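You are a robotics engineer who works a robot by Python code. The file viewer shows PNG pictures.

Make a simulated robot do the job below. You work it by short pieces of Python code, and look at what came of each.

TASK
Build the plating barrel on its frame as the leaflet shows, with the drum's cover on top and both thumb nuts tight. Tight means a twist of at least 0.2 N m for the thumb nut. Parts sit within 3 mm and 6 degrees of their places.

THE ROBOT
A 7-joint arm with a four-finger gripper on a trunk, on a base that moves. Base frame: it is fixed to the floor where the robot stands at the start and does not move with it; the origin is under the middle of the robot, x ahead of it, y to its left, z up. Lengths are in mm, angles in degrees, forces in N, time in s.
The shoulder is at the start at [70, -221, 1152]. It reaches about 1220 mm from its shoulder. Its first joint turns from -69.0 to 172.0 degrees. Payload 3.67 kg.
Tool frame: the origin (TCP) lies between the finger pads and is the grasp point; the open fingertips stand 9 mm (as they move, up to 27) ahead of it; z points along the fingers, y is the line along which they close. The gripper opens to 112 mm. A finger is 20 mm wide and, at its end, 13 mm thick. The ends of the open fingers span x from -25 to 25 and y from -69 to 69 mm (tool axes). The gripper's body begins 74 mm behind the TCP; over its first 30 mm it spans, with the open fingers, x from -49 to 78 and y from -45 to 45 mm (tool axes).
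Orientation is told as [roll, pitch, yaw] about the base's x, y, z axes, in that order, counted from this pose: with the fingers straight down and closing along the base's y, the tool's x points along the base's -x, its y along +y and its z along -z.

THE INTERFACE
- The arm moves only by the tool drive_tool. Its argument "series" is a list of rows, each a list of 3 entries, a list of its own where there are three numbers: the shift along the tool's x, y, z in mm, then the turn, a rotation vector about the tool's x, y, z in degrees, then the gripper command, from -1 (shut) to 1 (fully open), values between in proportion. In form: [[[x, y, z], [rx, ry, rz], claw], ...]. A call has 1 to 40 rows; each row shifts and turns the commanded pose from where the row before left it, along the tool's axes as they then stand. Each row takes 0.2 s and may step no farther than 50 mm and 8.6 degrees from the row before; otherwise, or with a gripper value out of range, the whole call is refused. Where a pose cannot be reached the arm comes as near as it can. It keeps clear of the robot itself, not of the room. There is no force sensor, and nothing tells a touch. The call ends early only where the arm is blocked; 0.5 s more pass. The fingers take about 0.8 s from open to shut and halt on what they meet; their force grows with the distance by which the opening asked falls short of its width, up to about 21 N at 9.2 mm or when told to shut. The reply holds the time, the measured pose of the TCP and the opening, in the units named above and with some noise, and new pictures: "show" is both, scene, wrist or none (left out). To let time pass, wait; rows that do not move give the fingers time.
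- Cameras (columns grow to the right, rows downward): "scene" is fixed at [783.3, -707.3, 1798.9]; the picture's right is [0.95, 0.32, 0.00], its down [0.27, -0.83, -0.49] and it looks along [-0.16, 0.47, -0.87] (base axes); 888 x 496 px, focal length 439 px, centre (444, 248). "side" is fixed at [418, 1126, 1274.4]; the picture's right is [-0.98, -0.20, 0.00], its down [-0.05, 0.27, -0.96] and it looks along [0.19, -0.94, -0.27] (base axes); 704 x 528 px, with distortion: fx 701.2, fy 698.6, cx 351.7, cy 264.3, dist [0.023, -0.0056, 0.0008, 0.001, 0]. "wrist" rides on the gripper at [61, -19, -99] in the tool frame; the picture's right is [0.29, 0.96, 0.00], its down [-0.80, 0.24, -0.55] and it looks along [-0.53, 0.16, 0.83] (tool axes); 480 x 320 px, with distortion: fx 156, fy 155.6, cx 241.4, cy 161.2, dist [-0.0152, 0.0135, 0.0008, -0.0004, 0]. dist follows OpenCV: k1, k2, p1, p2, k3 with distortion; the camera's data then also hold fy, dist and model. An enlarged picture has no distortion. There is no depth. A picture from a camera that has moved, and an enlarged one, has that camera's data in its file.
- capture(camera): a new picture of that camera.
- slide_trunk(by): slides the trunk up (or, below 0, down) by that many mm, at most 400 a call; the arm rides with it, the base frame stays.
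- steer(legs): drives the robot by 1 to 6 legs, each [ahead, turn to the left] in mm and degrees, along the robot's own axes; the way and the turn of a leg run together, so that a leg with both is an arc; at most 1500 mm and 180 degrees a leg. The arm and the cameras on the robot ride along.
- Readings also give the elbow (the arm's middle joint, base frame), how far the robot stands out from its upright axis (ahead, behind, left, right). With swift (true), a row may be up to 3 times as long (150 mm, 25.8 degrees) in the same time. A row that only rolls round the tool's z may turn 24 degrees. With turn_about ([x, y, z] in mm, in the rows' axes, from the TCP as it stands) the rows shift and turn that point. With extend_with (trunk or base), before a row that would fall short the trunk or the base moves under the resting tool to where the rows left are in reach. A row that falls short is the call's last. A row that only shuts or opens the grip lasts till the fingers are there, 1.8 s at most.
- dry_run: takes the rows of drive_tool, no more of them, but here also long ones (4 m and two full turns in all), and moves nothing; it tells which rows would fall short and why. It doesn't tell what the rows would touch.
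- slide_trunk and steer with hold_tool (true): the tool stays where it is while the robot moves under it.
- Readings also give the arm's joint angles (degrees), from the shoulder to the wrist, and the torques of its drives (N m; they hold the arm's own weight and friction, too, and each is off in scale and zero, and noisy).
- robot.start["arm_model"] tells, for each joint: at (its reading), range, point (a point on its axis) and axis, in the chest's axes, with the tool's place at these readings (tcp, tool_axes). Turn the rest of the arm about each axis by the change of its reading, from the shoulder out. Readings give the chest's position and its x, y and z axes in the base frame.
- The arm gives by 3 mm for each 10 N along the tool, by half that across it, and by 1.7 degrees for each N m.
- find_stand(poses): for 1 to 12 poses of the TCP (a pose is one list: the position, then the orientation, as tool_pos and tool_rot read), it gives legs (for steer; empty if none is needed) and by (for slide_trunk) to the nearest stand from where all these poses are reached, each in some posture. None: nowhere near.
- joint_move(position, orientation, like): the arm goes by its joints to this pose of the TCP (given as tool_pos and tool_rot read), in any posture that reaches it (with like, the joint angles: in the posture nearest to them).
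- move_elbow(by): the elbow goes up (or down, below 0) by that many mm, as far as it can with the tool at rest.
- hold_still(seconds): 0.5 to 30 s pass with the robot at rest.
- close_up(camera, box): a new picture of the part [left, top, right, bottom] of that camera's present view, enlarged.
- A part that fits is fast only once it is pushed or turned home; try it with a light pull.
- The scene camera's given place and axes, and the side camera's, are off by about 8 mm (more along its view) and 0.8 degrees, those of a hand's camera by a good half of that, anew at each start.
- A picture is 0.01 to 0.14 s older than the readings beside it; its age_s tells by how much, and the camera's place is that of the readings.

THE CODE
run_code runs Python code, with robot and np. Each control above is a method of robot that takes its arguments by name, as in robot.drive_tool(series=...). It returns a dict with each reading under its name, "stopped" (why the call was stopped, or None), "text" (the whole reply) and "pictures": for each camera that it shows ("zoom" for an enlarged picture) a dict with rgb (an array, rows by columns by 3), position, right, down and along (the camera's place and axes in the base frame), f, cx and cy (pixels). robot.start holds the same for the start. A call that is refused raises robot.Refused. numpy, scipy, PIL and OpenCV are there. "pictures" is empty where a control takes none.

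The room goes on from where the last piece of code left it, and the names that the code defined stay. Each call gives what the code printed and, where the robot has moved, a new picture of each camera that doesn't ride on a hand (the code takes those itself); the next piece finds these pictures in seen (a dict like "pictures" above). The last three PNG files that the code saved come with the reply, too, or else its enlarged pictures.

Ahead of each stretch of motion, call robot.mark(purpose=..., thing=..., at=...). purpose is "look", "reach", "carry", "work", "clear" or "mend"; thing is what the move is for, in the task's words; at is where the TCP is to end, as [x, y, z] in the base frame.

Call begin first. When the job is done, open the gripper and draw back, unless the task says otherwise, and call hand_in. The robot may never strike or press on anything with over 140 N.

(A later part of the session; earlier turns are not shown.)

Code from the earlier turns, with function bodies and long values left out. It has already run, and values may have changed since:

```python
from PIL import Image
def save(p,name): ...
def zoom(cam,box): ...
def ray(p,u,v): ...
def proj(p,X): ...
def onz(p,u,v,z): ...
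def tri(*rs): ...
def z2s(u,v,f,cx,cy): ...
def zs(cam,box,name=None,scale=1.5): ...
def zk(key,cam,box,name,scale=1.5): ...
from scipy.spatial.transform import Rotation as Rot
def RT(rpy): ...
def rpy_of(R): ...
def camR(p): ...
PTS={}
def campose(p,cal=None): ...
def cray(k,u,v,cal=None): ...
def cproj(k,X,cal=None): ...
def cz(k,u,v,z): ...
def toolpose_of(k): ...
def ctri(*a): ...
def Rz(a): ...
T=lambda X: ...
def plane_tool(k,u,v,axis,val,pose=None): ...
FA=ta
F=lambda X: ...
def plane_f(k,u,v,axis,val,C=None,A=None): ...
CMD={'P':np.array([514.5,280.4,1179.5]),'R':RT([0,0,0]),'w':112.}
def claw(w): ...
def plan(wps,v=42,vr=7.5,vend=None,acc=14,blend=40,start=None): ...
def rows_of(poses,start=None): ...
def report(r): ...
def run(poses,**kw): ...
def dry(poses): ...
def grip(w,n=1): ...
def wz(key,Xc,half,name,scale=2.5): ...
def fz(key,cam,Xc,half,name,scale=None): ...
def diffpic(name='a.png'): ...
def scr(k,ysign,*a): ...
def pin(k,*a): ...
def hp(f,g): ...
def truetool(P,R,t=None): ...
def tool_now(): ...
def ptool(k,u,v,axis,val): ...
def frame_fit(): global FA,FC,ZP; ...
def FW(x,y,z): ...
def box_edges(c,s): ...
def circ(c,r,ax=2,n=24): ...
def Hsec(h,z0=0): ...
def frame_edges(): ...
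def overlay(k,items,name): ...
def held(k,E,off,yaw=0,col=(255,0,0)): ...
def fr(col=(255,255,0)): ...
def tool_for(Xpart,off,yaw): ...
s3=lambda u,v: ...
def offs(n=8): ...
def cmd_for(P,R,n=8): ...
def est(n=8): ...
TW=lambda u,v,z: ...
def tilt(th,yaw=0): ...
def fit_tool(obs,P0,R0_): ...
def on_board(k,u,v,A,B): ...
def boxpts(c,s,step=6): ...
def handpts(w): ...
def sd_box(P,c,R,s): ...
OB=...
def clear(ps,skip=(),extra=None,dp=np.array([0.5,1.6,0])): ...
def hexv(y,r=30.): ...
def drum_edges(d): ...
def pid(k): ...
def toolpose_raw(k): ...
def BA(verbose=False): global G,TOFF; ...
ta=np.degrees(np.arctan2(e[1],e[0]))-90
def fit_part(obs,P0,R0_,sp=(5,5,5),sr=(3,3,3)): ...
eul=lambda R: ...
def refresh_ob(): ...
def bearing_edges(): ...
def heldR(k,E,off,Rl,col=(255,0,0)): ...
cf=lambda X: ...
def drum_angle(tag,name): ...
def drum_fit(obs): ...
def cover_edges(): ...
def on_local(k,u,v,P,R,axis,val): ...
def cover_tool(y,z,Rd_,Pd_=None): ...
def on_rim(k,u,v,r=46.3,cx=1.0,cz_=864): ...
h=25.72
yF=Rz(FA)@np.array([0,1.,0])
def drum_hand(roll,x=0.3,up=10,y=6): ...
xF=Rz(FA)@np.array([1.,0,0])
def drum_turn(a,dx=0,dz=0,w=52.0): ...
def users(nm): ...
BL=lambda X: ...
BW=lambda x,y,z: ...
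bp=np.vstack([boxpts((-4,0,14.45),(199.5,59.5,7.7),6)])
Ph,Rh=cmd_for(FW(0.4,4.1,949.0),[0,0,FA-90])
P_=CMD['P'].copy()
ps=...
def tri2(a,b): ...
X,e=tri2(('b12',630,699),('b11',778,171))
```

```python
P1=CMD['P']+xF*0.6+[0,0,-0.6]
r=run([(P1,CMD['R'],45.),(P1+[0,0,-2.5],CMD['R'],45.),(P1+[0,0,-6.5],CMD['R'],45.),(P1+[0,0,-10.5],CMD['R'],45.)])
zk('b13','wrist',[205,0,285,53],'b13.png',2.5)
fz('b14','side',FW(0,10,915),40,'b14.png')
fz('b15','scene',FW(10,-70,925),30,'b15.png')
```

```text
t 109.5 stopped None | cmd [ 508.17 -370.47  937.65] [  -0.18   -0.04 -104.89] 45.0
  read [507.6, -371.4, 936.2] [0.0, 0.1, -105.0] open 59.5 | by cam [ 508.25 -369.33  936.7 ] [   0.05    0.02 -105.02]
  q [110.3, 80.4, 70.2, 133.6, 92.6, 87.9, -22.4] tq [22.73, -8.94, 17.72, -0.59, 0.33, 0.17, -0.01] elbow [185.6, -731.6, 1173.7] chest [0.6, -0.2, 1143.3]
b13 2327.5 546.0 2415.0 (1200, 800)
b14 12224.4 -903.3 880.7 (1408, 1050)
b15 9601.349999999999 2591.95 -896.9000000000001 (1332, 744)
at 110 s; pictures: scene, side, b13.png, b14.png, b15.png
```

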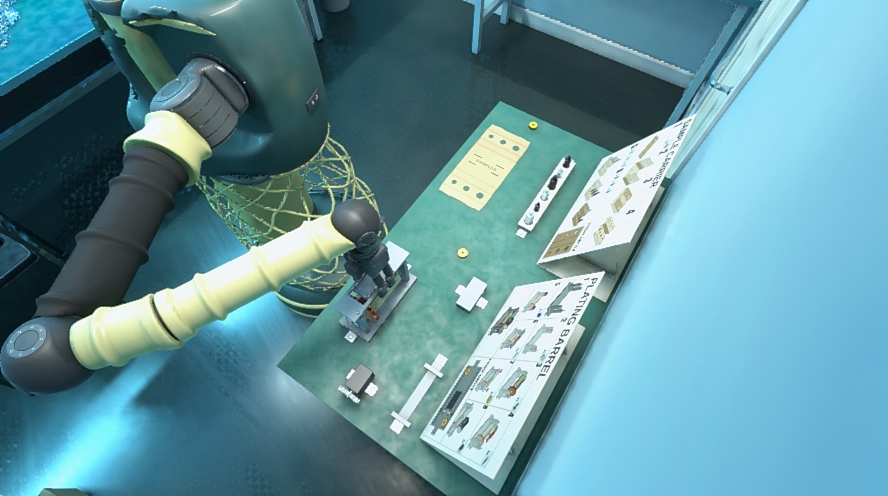

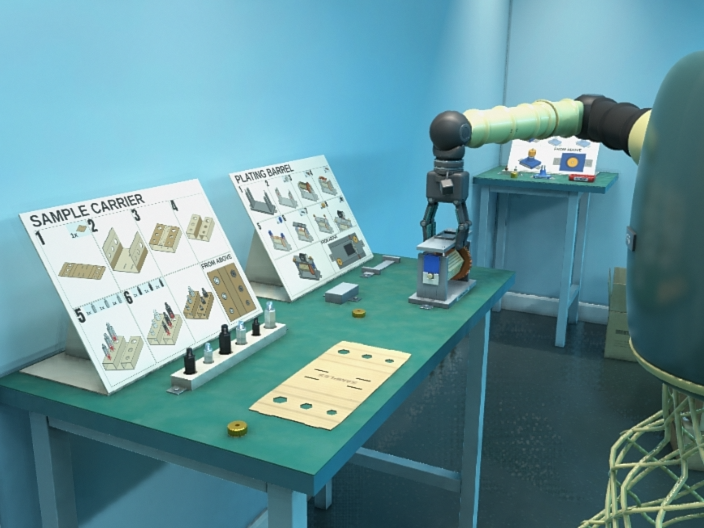

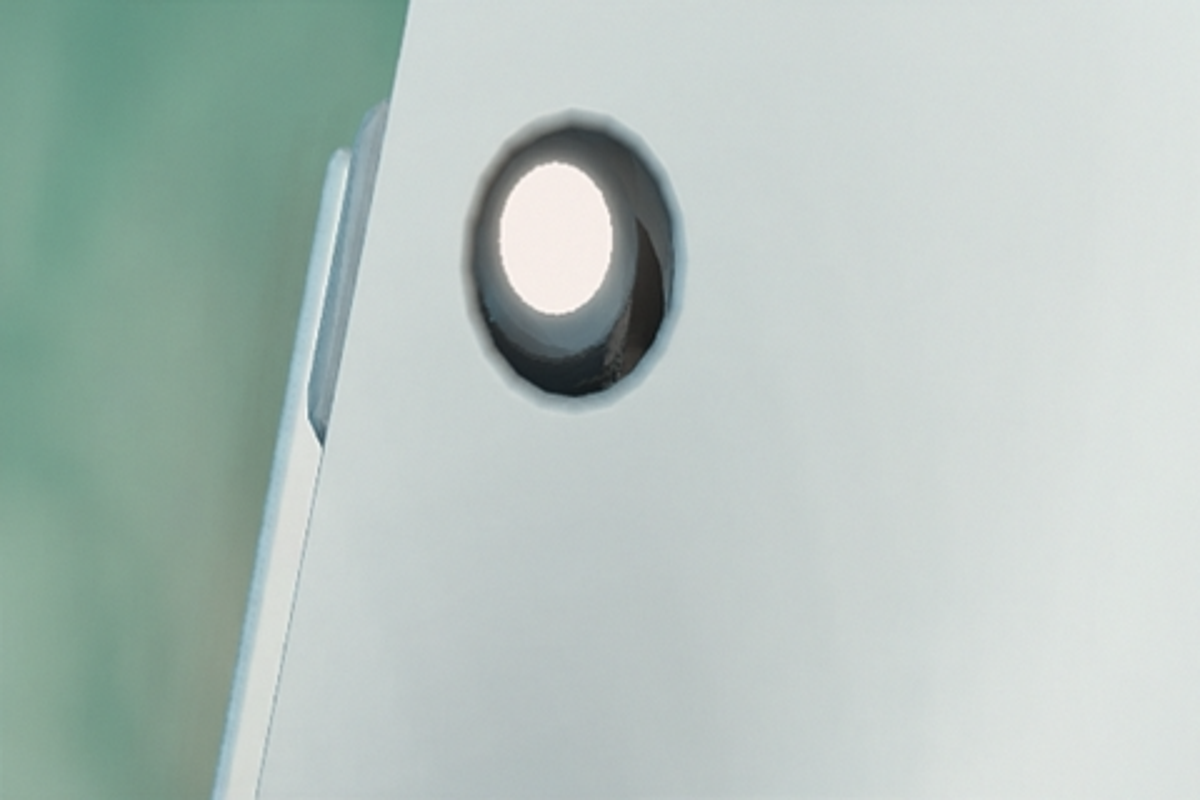

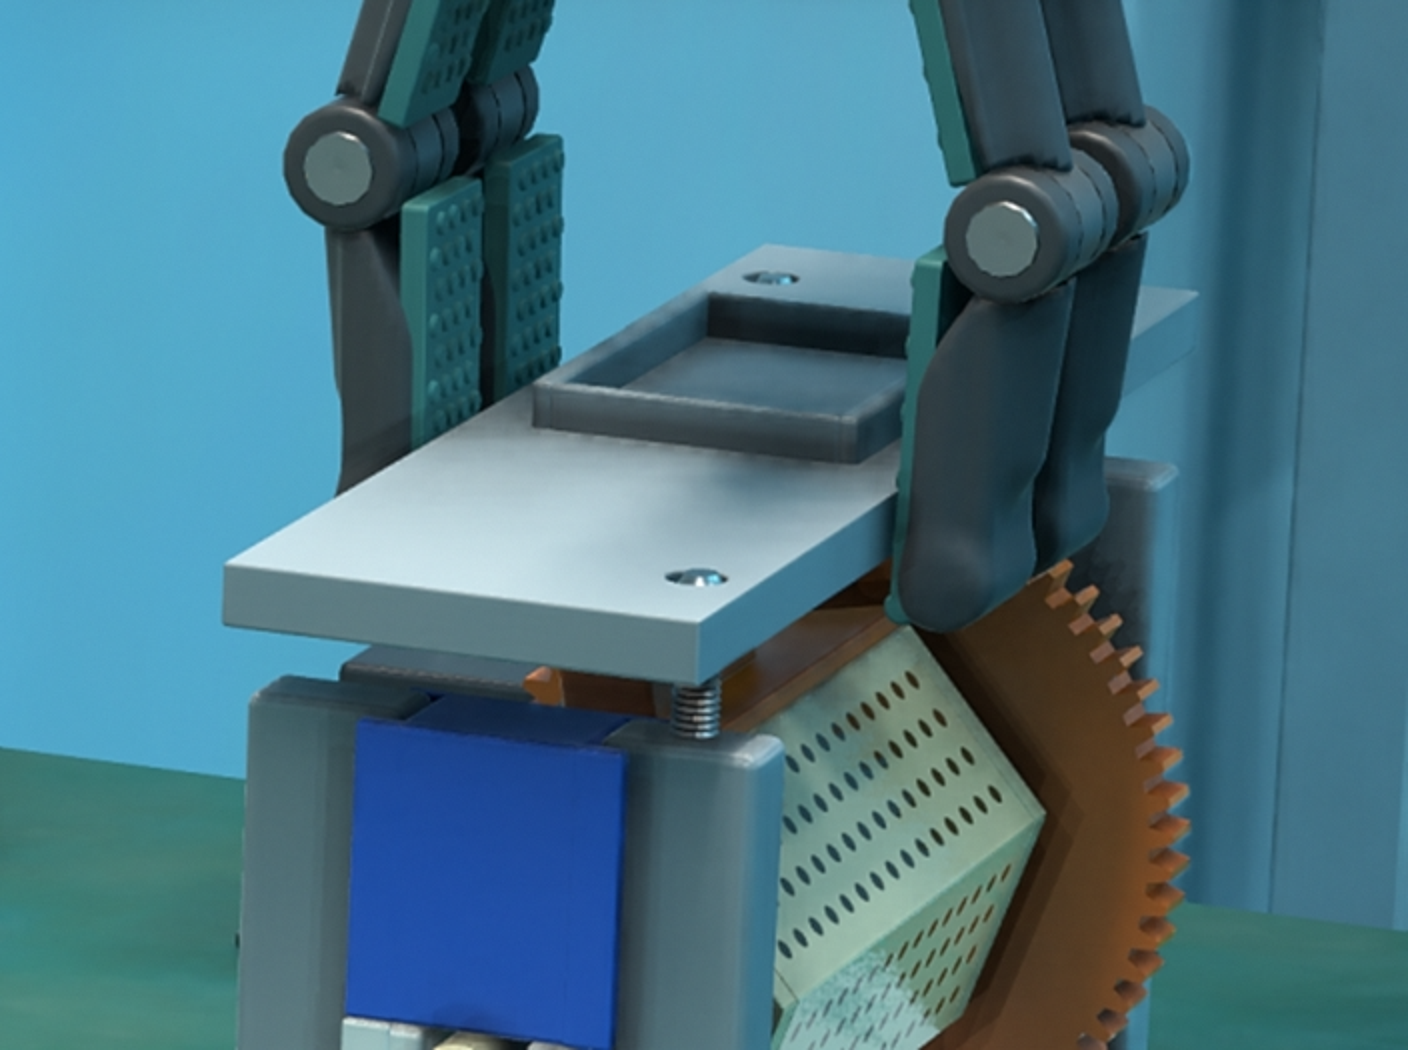

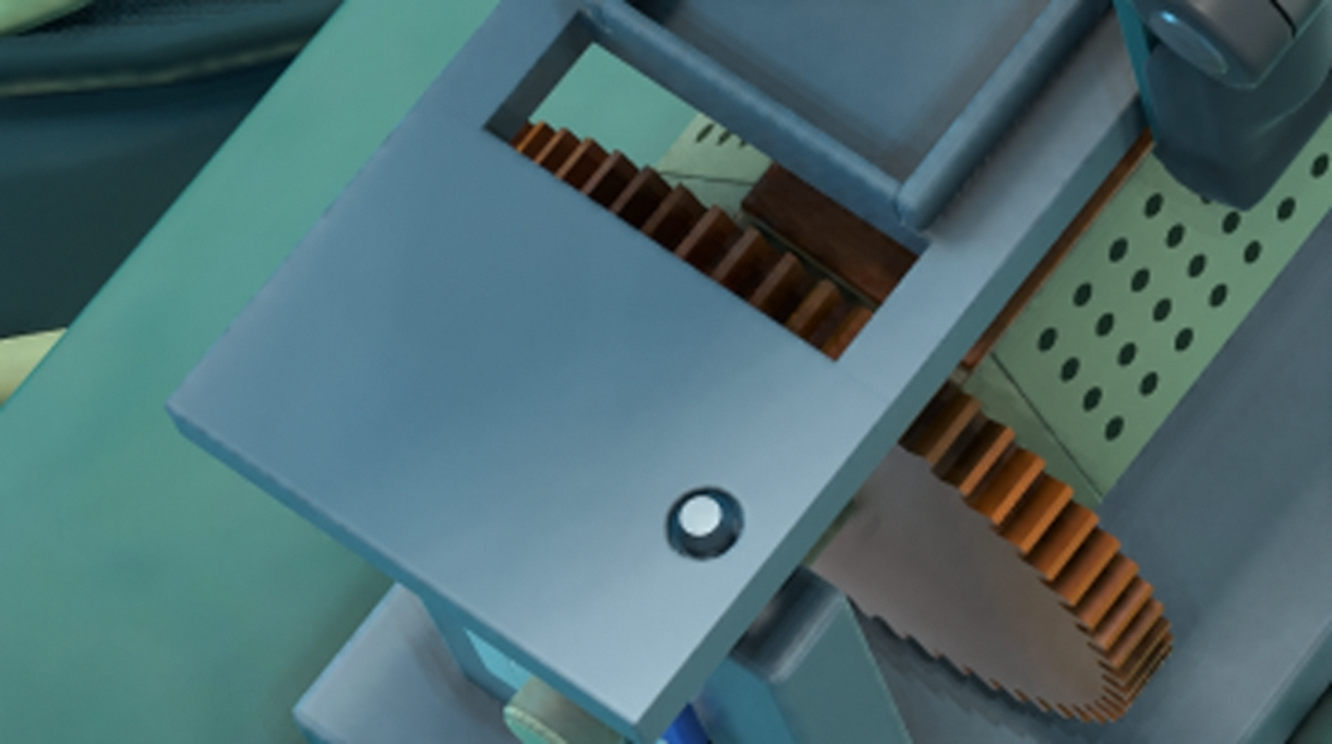

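```python
P1=CMD['P']-xF*0.4+yF*0.25+[0,0,-11.2]
r=run(plan([(P1,None,None)],v=5,acc=6))
fz('b16','side',FW(0,10,900),40,'b16.png')
fz('b17','scene',FW(10,-70,915),30,'b17.png')
drum_fit([((-29.7,-44.5,0),'b14',1045,812),((-14.85,-44.5,h),'b14',908,627),((0,95,0),'b9',313,832)]);
```

```text
t 110.4 stopped None | cmd [ 507.84 -370.13  926.45] [  -0.18   -0.04 -104.89] 45.0
  read [507.2, -370.9, 924.9] [-0.1, 0.1, -105.0] open 59.5 | by cam [ 508.14 -369.31  926.65] [   0.05   -0.03 -105.  ]
  q [109.6, 80.4, 69.4, 133.7, 91.5, 86.9, -22.4] tq [22.92, -9.99, 17.28, 0.38, 0.3, 0.42, 0.04] elbow [188.5, -729.3, 1171.1] chest [0.7, -0.3, 1143.3]
b16 12224.4 -885.7 757.9 (1408, 1050)
b17 9740.7 2619.8500000000004 -948.6500000000001 (1332, 744)
fit res [0.04 0.07 0.11]
drum [  0.41  -1.17 863.72] [ 0.08 11.3   0.16]
at 110 s; pictures: scene, side, b16.png, b17.png
```

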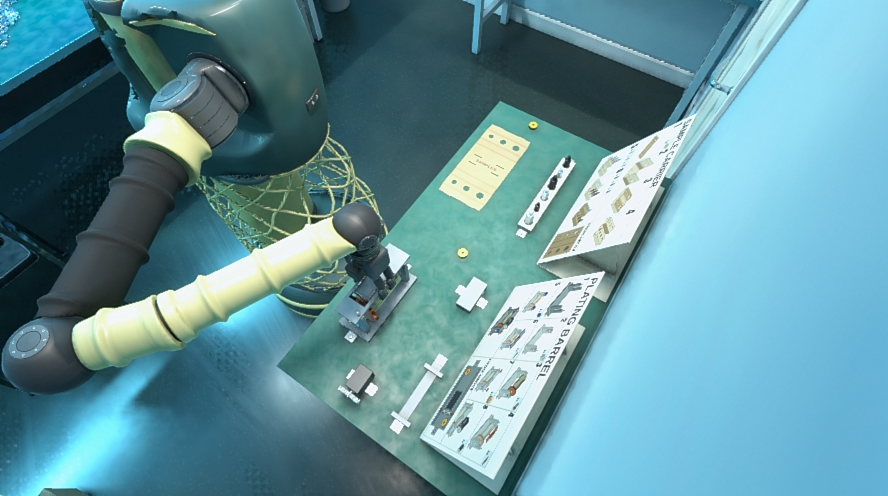

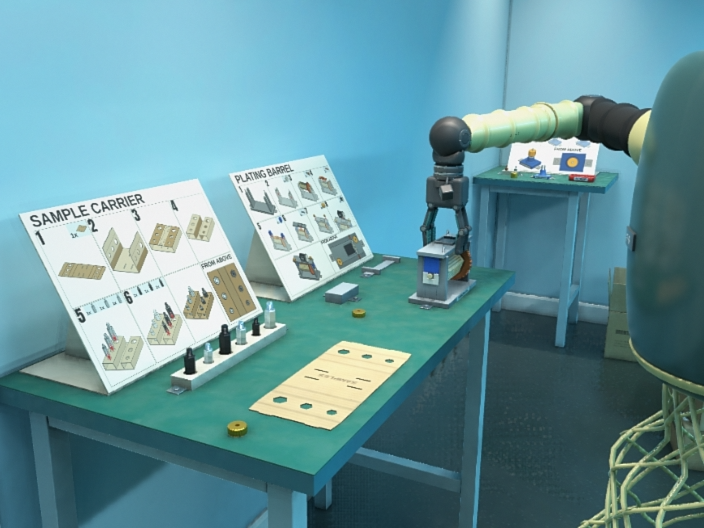

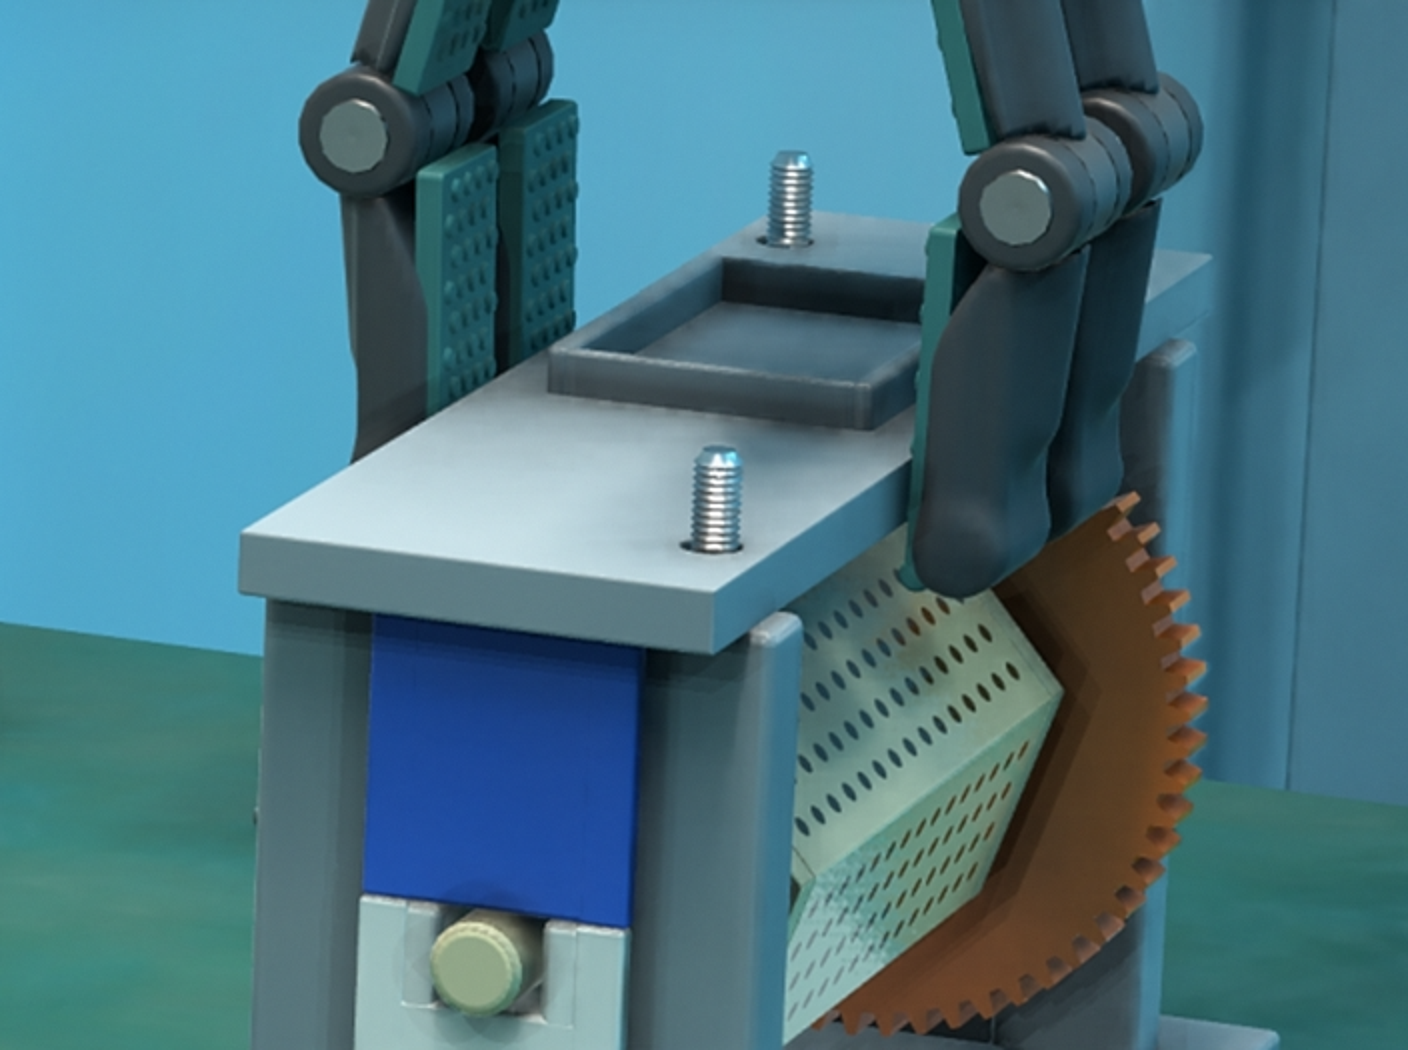

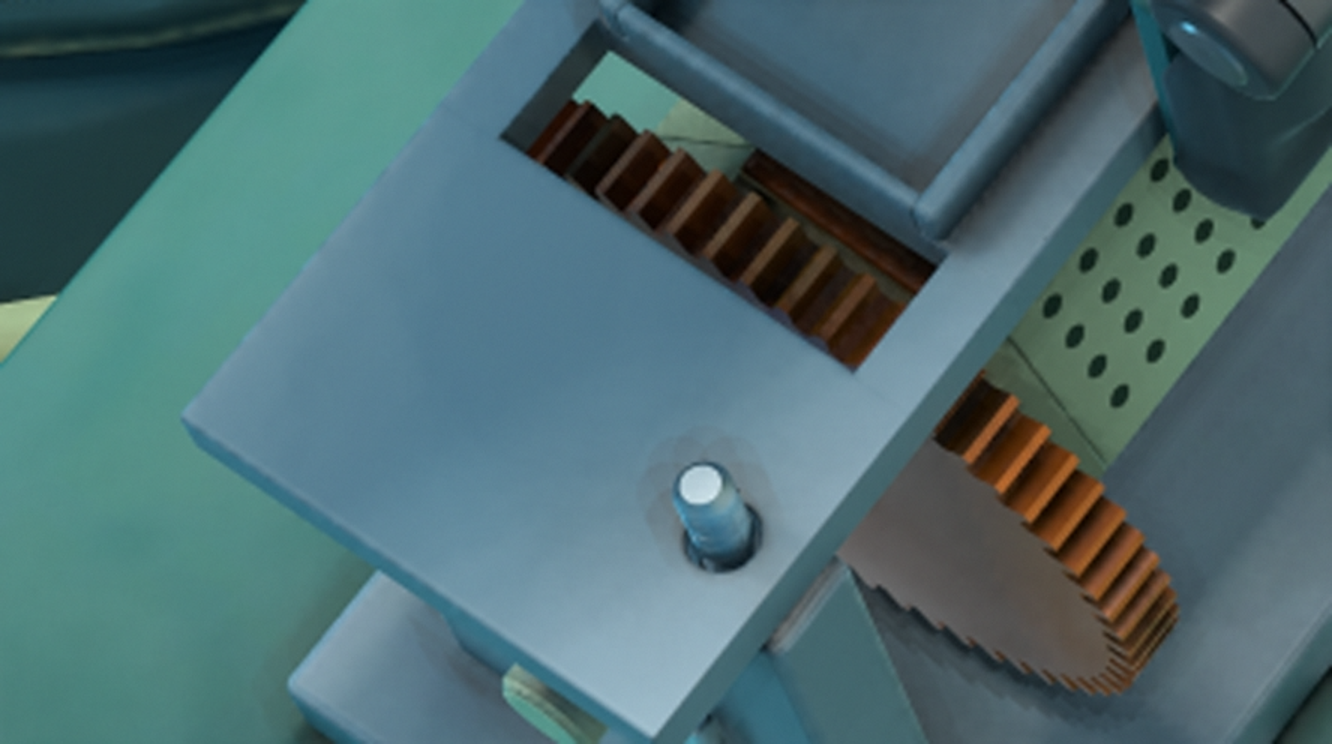

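```python
print(plane_f('b16',713,592,1,99.9),plane_f('b16',242,532,1,99.9),plane_f('b16',712,654,1,99.9),plane_f('b16',1211,254,1,-99.7),'stud',plane_f('b16',718,450,1,80.2),plane_f('b16',713,546,1,80.2))
fz('n1','side',PTS['nut1']-[0,0,5],14,'n1.png')
fz('n2','scene',PTS['nut1']-[0,0,5],20,'n2.png')
fz('n3','side',PTS['nut2']-[0,0,5],20,'n3.png')
fz('n4','scene',PTS['nut2']-[0,0,5],20,'n4.png')
im=Image.new('RGB',(1332,1488));im.paste(Image.open('n2.png'),(0,0));im.paste(Image.open('n4.png'),(0,744));im.save('n24.png')
Image.open('n1.png').save('n1b.png');Image.open('n3.png').save('n3b.png')
```

```text
[-29.35  99.9  915.92] [ 29.84  99.9  915.91] [-29.58  99.9  908.4 ] [-29.22 -99.7  916.19] stud [-22.58  80.2  928.01] [-22.52  80.2  916.21]
n1 22182.8 504.7 -1004.5 (1408, 1050)
n2 10530.45 234.25 252.25 (1332, 744)
n3 22182.8 4327.9 -4660.1 (1408, 1050)
n4 10530.45 -1469.75 3312.25 (1332, 744)
at 110 s; pictures: n24.png, n1b.png, n3b.png
```

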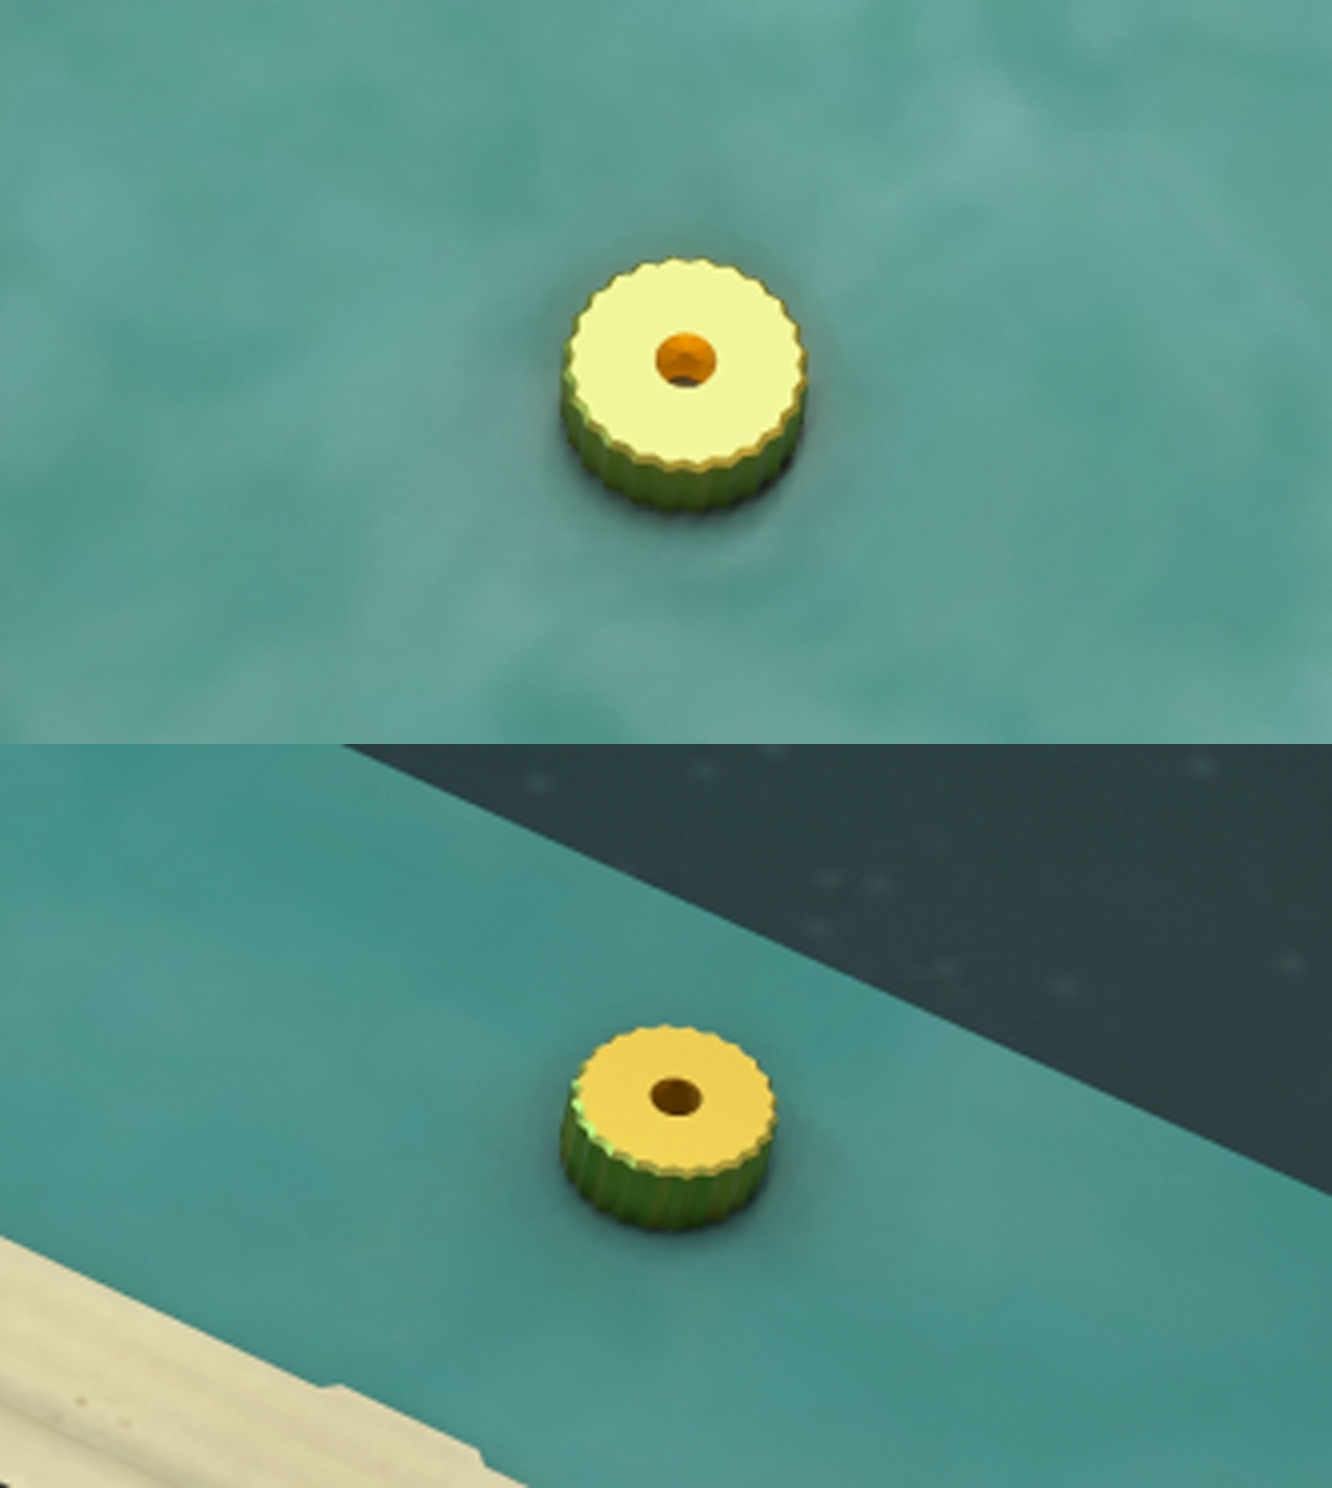

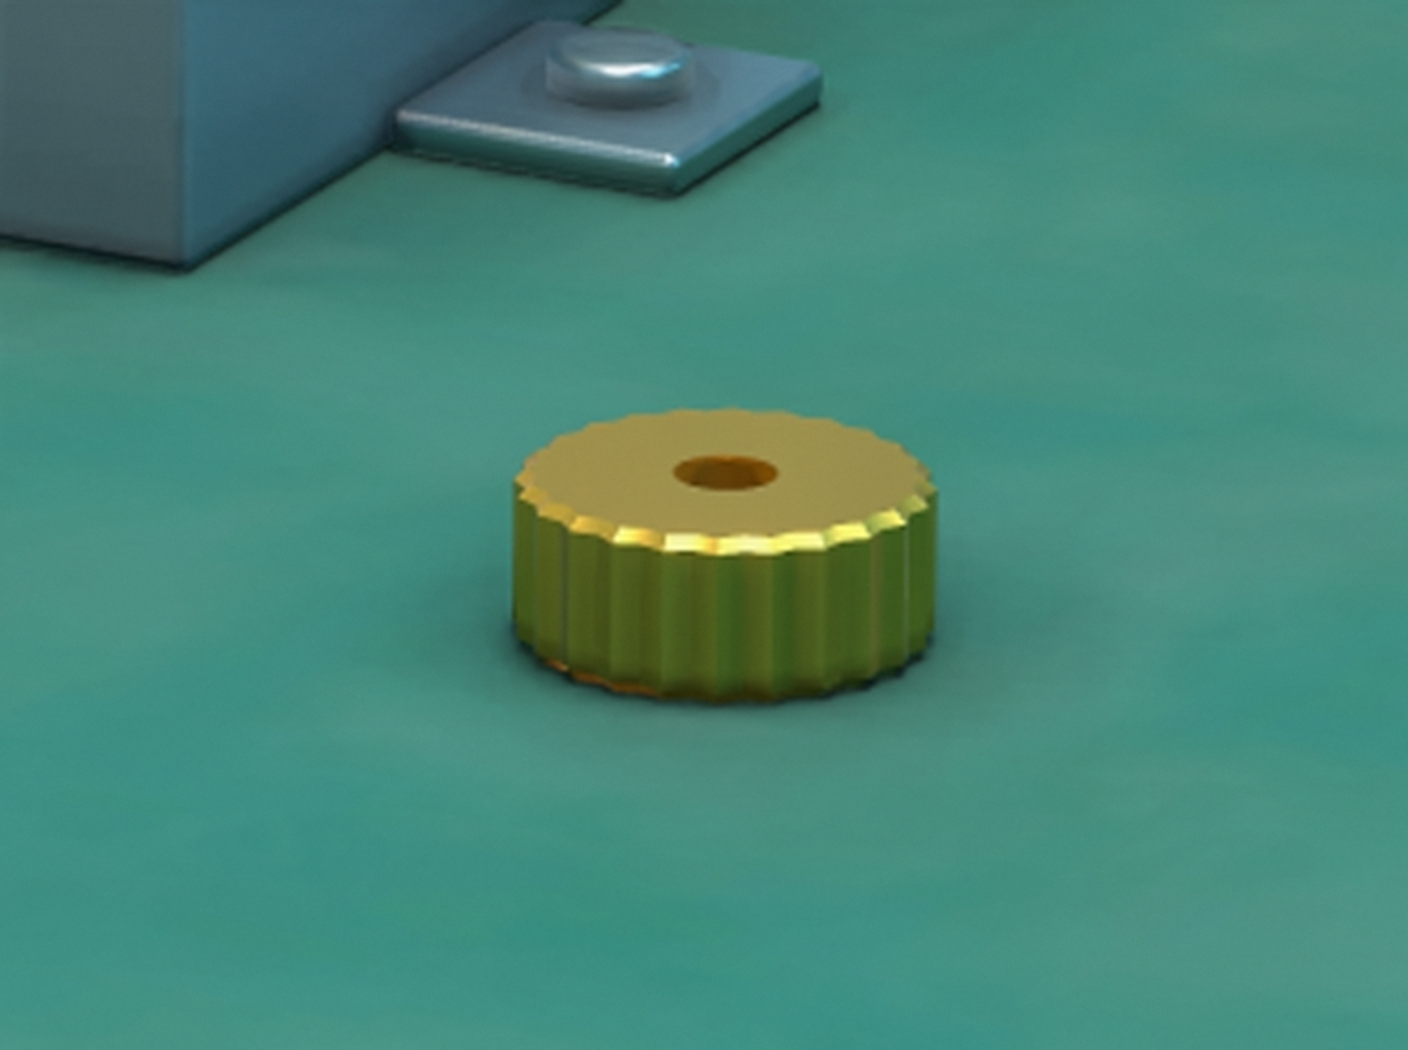

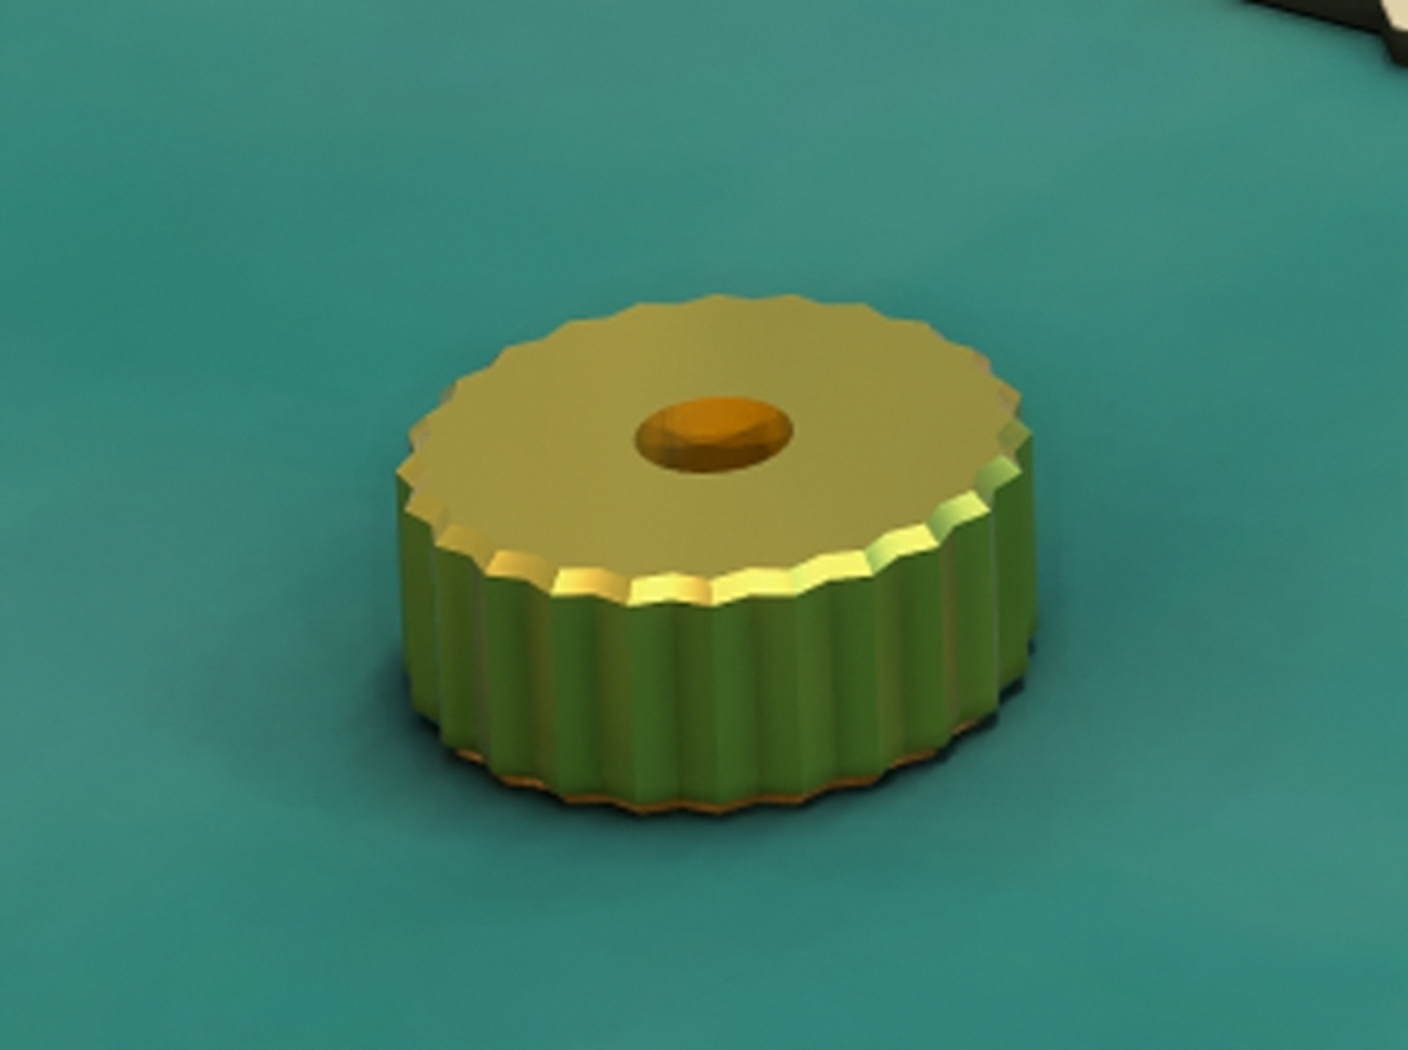

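```python
N1,e=tri2(('n1',726,472),('n2',686,360));print(N1,e)
N2,e=tri2(('n3',714,434),('n4',675,1097-744));print(N2,e)
for k,N,pts in [('n1',N1,[(512,484),(938,486),(673,472),(779,472),(725,408)]),('n3',N2,[(397,470),(1032,432),(635,438),(794,430)]),('n2',N1,[(563,362),(808,365)])]:
    print(k,[round(float(np.linalg.norm(cz(k,u,v,N[2]-(0.8 if i<2 else 0))[:2]-N[:2])),2) for i,(u,v) in enumerate(pts)])
o,d=cray('n3',717,812);dd=np.linalg.norm(o[:2]-N2[:2])-12.9;print('bottom z',o[2]+d[2]*dd/np.linalg.norm(d[:2]))
o,d=cray('n1',722,702);dd=np.linalg.norm(o[:2]-N1[:2])-12.9;print('bottom z',o[2]+d[2]*dd/np.linalg.norm(d[:2]))
print(robot.start['arm_model'])
```

```text
[ 662.22 -182.42  810.92] 0.19259249512494145
[734.74 318.45 811.01] 0.06784302945859158
n1 [13.54, 13.62, 3.28, 3.48, 12.48]
n3 [13.42, 13.53, 3.32, 3.43]
n2 [13.25, 13.4]
bottom z 800.1082240269907
bottom z 800.0351522029933
{'at': [121.67, 1.73, 87.57, 97.56, 121.26, 84.87, -86.24], 'range': [[-66.0, 170.0], [-23.0, 147.0], [-147.0, 147.0], [2.0, 144.0], [-164.0, 164.0], [-115.0, 115.0], [-172.0, 172.0]], 'point': [[69.8, -136.1, 0.1], [69.8, -221.4, 0.1], [202.5, -226.1, 82.0], [513.8, -200.6, 272.4], [535.0, -44.2, 277.6], [514.1, 280.2, 248.5], [514.1, 280.2, 193.5]], 'axis': [[0.0, -1.0, 0.0001], [0.5252, -0.0001, -0.851], [0.8506, -0.0302, 0.525], [-0.5237, 0.0425, 0.8509], [-0.0642, 0.9939, -0.0892], [-0.9979, -0.0646, -0.001], [0.001, 0.0003, -1.0]], 'slides': [False, False, False, False, False, False, False], 'tcp': [514.3, 280.3, 27.0], 'tool_axes': [[-1.0, 0.001, -0.001], [0.001, 1.0, 0.0003], [0.001, 0.0003, -1.0]]}
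at 110 s; pictures: none, as the robot has not moved
```

```python
for k,u,v,ax,val in [('b16',955,597,0,29.0),('b11',950,552,0,29.0),('b5',882,776,0,29.0),('a30',955,759,0,25.0),('a33',868,830,0,25.0)]:
    P,R=truetool(*toolpose_of(k));print(k,ptool(k,u,v,0,24.0))
for k,u,v,val in [('a12',890,579,16.0),('a10',905,426,16.0),('a6',890,345,16.0),('a20',880,533,16.0),('a24',965,615,16.0)]:
    print(k,ptool(k,u,v,1,val))
```

```text
b16 [ 24.   -37.18  26.84]
b11 [ 24.   -36.52  27.  ]
b5 [ 24.   -43.59  24.78]
a30 [ 24.   -44.33  24.4 ]
a33 [ 24.   -35.89  26.95]
a12 [22.14 16.   30.87]
a10 [22.4  16.   28.75]
a6 [21.43 16.   29.45]
a20 [22.12 16.   28.62]
a24 [23.81 16.   28.04]
at 110 s; pictures: none, as the robot has not moved
```

```python
OB['bridgeF']=(FW(0,0,911.8),Rz(FA),(59.5,199.5,7.8))
OB['rimF']=(FW(0,-14.2,918.2),Rz(FA),(42.5,60.8,5))
OB['drest']=(np.array([725.,-290,812]),Rz(ta),(45,90,26))
Pn,Rn=cmd_for([N1[0],N1[1],830.4],[0,0,-32])
P_=CMD['P'].copy();R_0=CMD['R'].copy()
ps1=grip(69)
st=dict(P=P_,R=R_0,w=69)
ps2=plan([(P_+[0,0,48],None,69),(Pn+[-18,-22,120],Rot.from_euler('z',-10,degrees=True).as_matrix()@Rn,40),(Pn+[0,0,40],Rn,40),(Pn,Rn,40,15)],v=46,vr=8.2,blend=40,start=st)
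ws=[69.]
for p,R_,w in ps2: ws.append(w if abs(w-ws[-1])>3.2 else ws[-1])
ps2=[(p,R_,w) for (p,R_,_),w in zip(ps2,ws[1:])]
clear(ps1+ps2,dp=np.array([0,1.0,-1.5]));dry(ps1+ps2)
for p in ps2: print(p[0],rpy_of(p[1]),round(p[2],1))
```

```text
clear {'table': (4.3, 16), 'postsL': (26.5, 7), 'studL': (13.6, 5), 'drumF': (13.4, 0), 'gearF': (28.0, 0), 'coverF': (21.8, 0), 'handleF': (28.1, 0), 'bridgeF': (3.8, 0), 'rimF': (12.2, 0)}
17 rows; every row is in reach
[ 507.84 -370.13  939.68] [  -0.18   -0.04 -104.89] 69.0
[ 508.61 -369.21  963.79] [  -0.18   -0.04 -104.54] 69.0
[ 519.69 -355.91  972.37] [ -0.19  -0.02 -99.44] 69.0
[ 536.85 -335.3   969.35] [ -0.18   0.02 -91.54] 62.9
[ 554.02 -314.7   966.34] [ -0.18   0.05 -83.65] 59.2
[ 571.18 -294.09  963.33] [ -0.17   0.08 -75.75] 55.6
[ 588.35 -273.48  960.31] [ -0.16   0.11 -67.86] 52.0
[ 605.51 -252.87  957.3 ] [ -0.14   0.14 -59.96] 48.3
[ 622.68 -232.26  954.28] [ -0.12   0.16 -52.07] 44.7
[ 639.1  -212.52  947.59] [ -0.09   0.18 -44.42] 41.1
[ 651.29 -197.77  921.04] [ -0.08   0.19 -38.27] 41.1
[ 658.51 -188.94  889.53] [ -0.08   0.19 -34.27] 41.1
[ 661.91 -184.79  869.67] [ -0.08   0.19 -32.38] 41.1
[ 662.79 -183.71  855.46] [ -0.08   0.19 -31.9 ] 41.1
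[ 662.82 -183.68  841.03] [ -0.08   0.19 -31.88] 41.1
[ 662.82 -183.68  830.4 ] [ -0.08   0.19 -31.88] 41.1
at 110 s; pictures: scene, side
```

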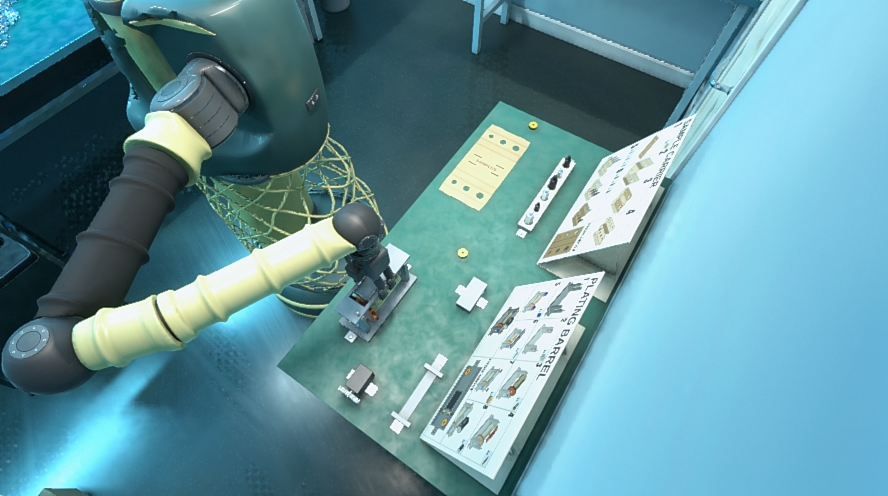

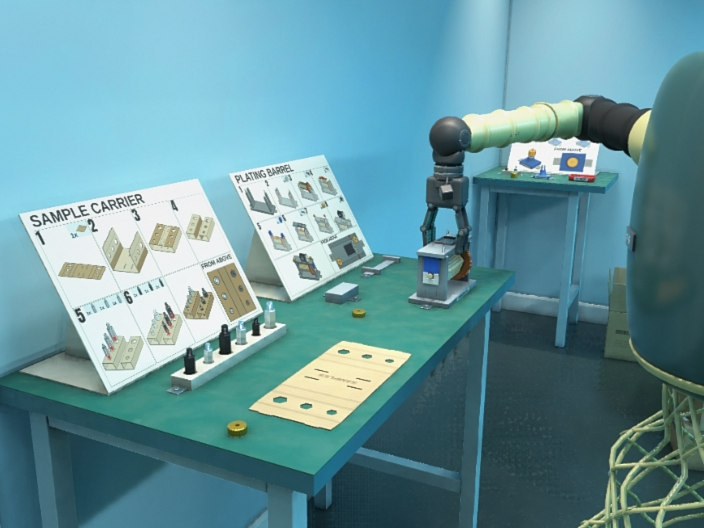

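```python
ps2=[(p+[0,0,0.6*(i==len(ps2)-1)],R_,w) for i,(p,R_,w) in enumerate(ps2)]
robot.mark(purpose='clear',thing='bridge',at=(P_+[0,0,45]).tolist())
r=run(ps1)
robot.mark(purpose='reach',thing='thumb nut',at=[N1[0],N1[1],830.5])
r=run(ps2)
wz('n5',N1,50,'n5.png')
fz('n6','side',N1+[0,0,8],22,'n6.png')
fz('n7','side',FW(0,10,900),40,'n7.png')
```

```text
t 111.0 stopped None | cmd [ 507.84 -370.13  926.45] [  -0.18   -0.04 -104.89] 69
  read [507.5, -371.1, 925.1] [-0.1, 0.0, -105.0] open 69.3 | by cam [ 508.46 -369.54  926.77] [   0.08   -0.04 -105.02]
  q [109.6, 80.4, 69.3, 133.6, 91.5, 86.9, -22.5] tq [21.39, -8.91, 17.43, -0.22, 0.28, 0.19, -0.01] elbow [185.3, -726.4, 1173.2] chest [0.4, -0.1, 1143.3]
t 114.6 stopped None | cmd [ 662.82 -183.68  831.  ] [ -0.08   0.19 -31.88] 41.05348434826071
  read [664.5, -183.4, 830.7] [-0.1, 0.3, -31.8] open 40.6 | by cam [ 662.65 -181.22  831.23] [ -0.08   0.42 -31.88]
  q [97.1, 48.3, 69.1, 114.3, 88.2, 73.9, -82.8] tq [39.81, -0.44, 18.55, 0.68, 0.26, 0.28, 0.06] elbow [438.3, -585.9, 1187.6] chest [0.5, -0.9, 1152.3]
n5 1851.5 605.25 636.25 (1200, 800)
n6 22182.8 504.7 -815.1 (1408, 1050)
n7 12224.4 -885.7 757.9 (1408, 1050)
at 115 s; pictures: scene, side, n5.png, n6.png, n7.png
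```

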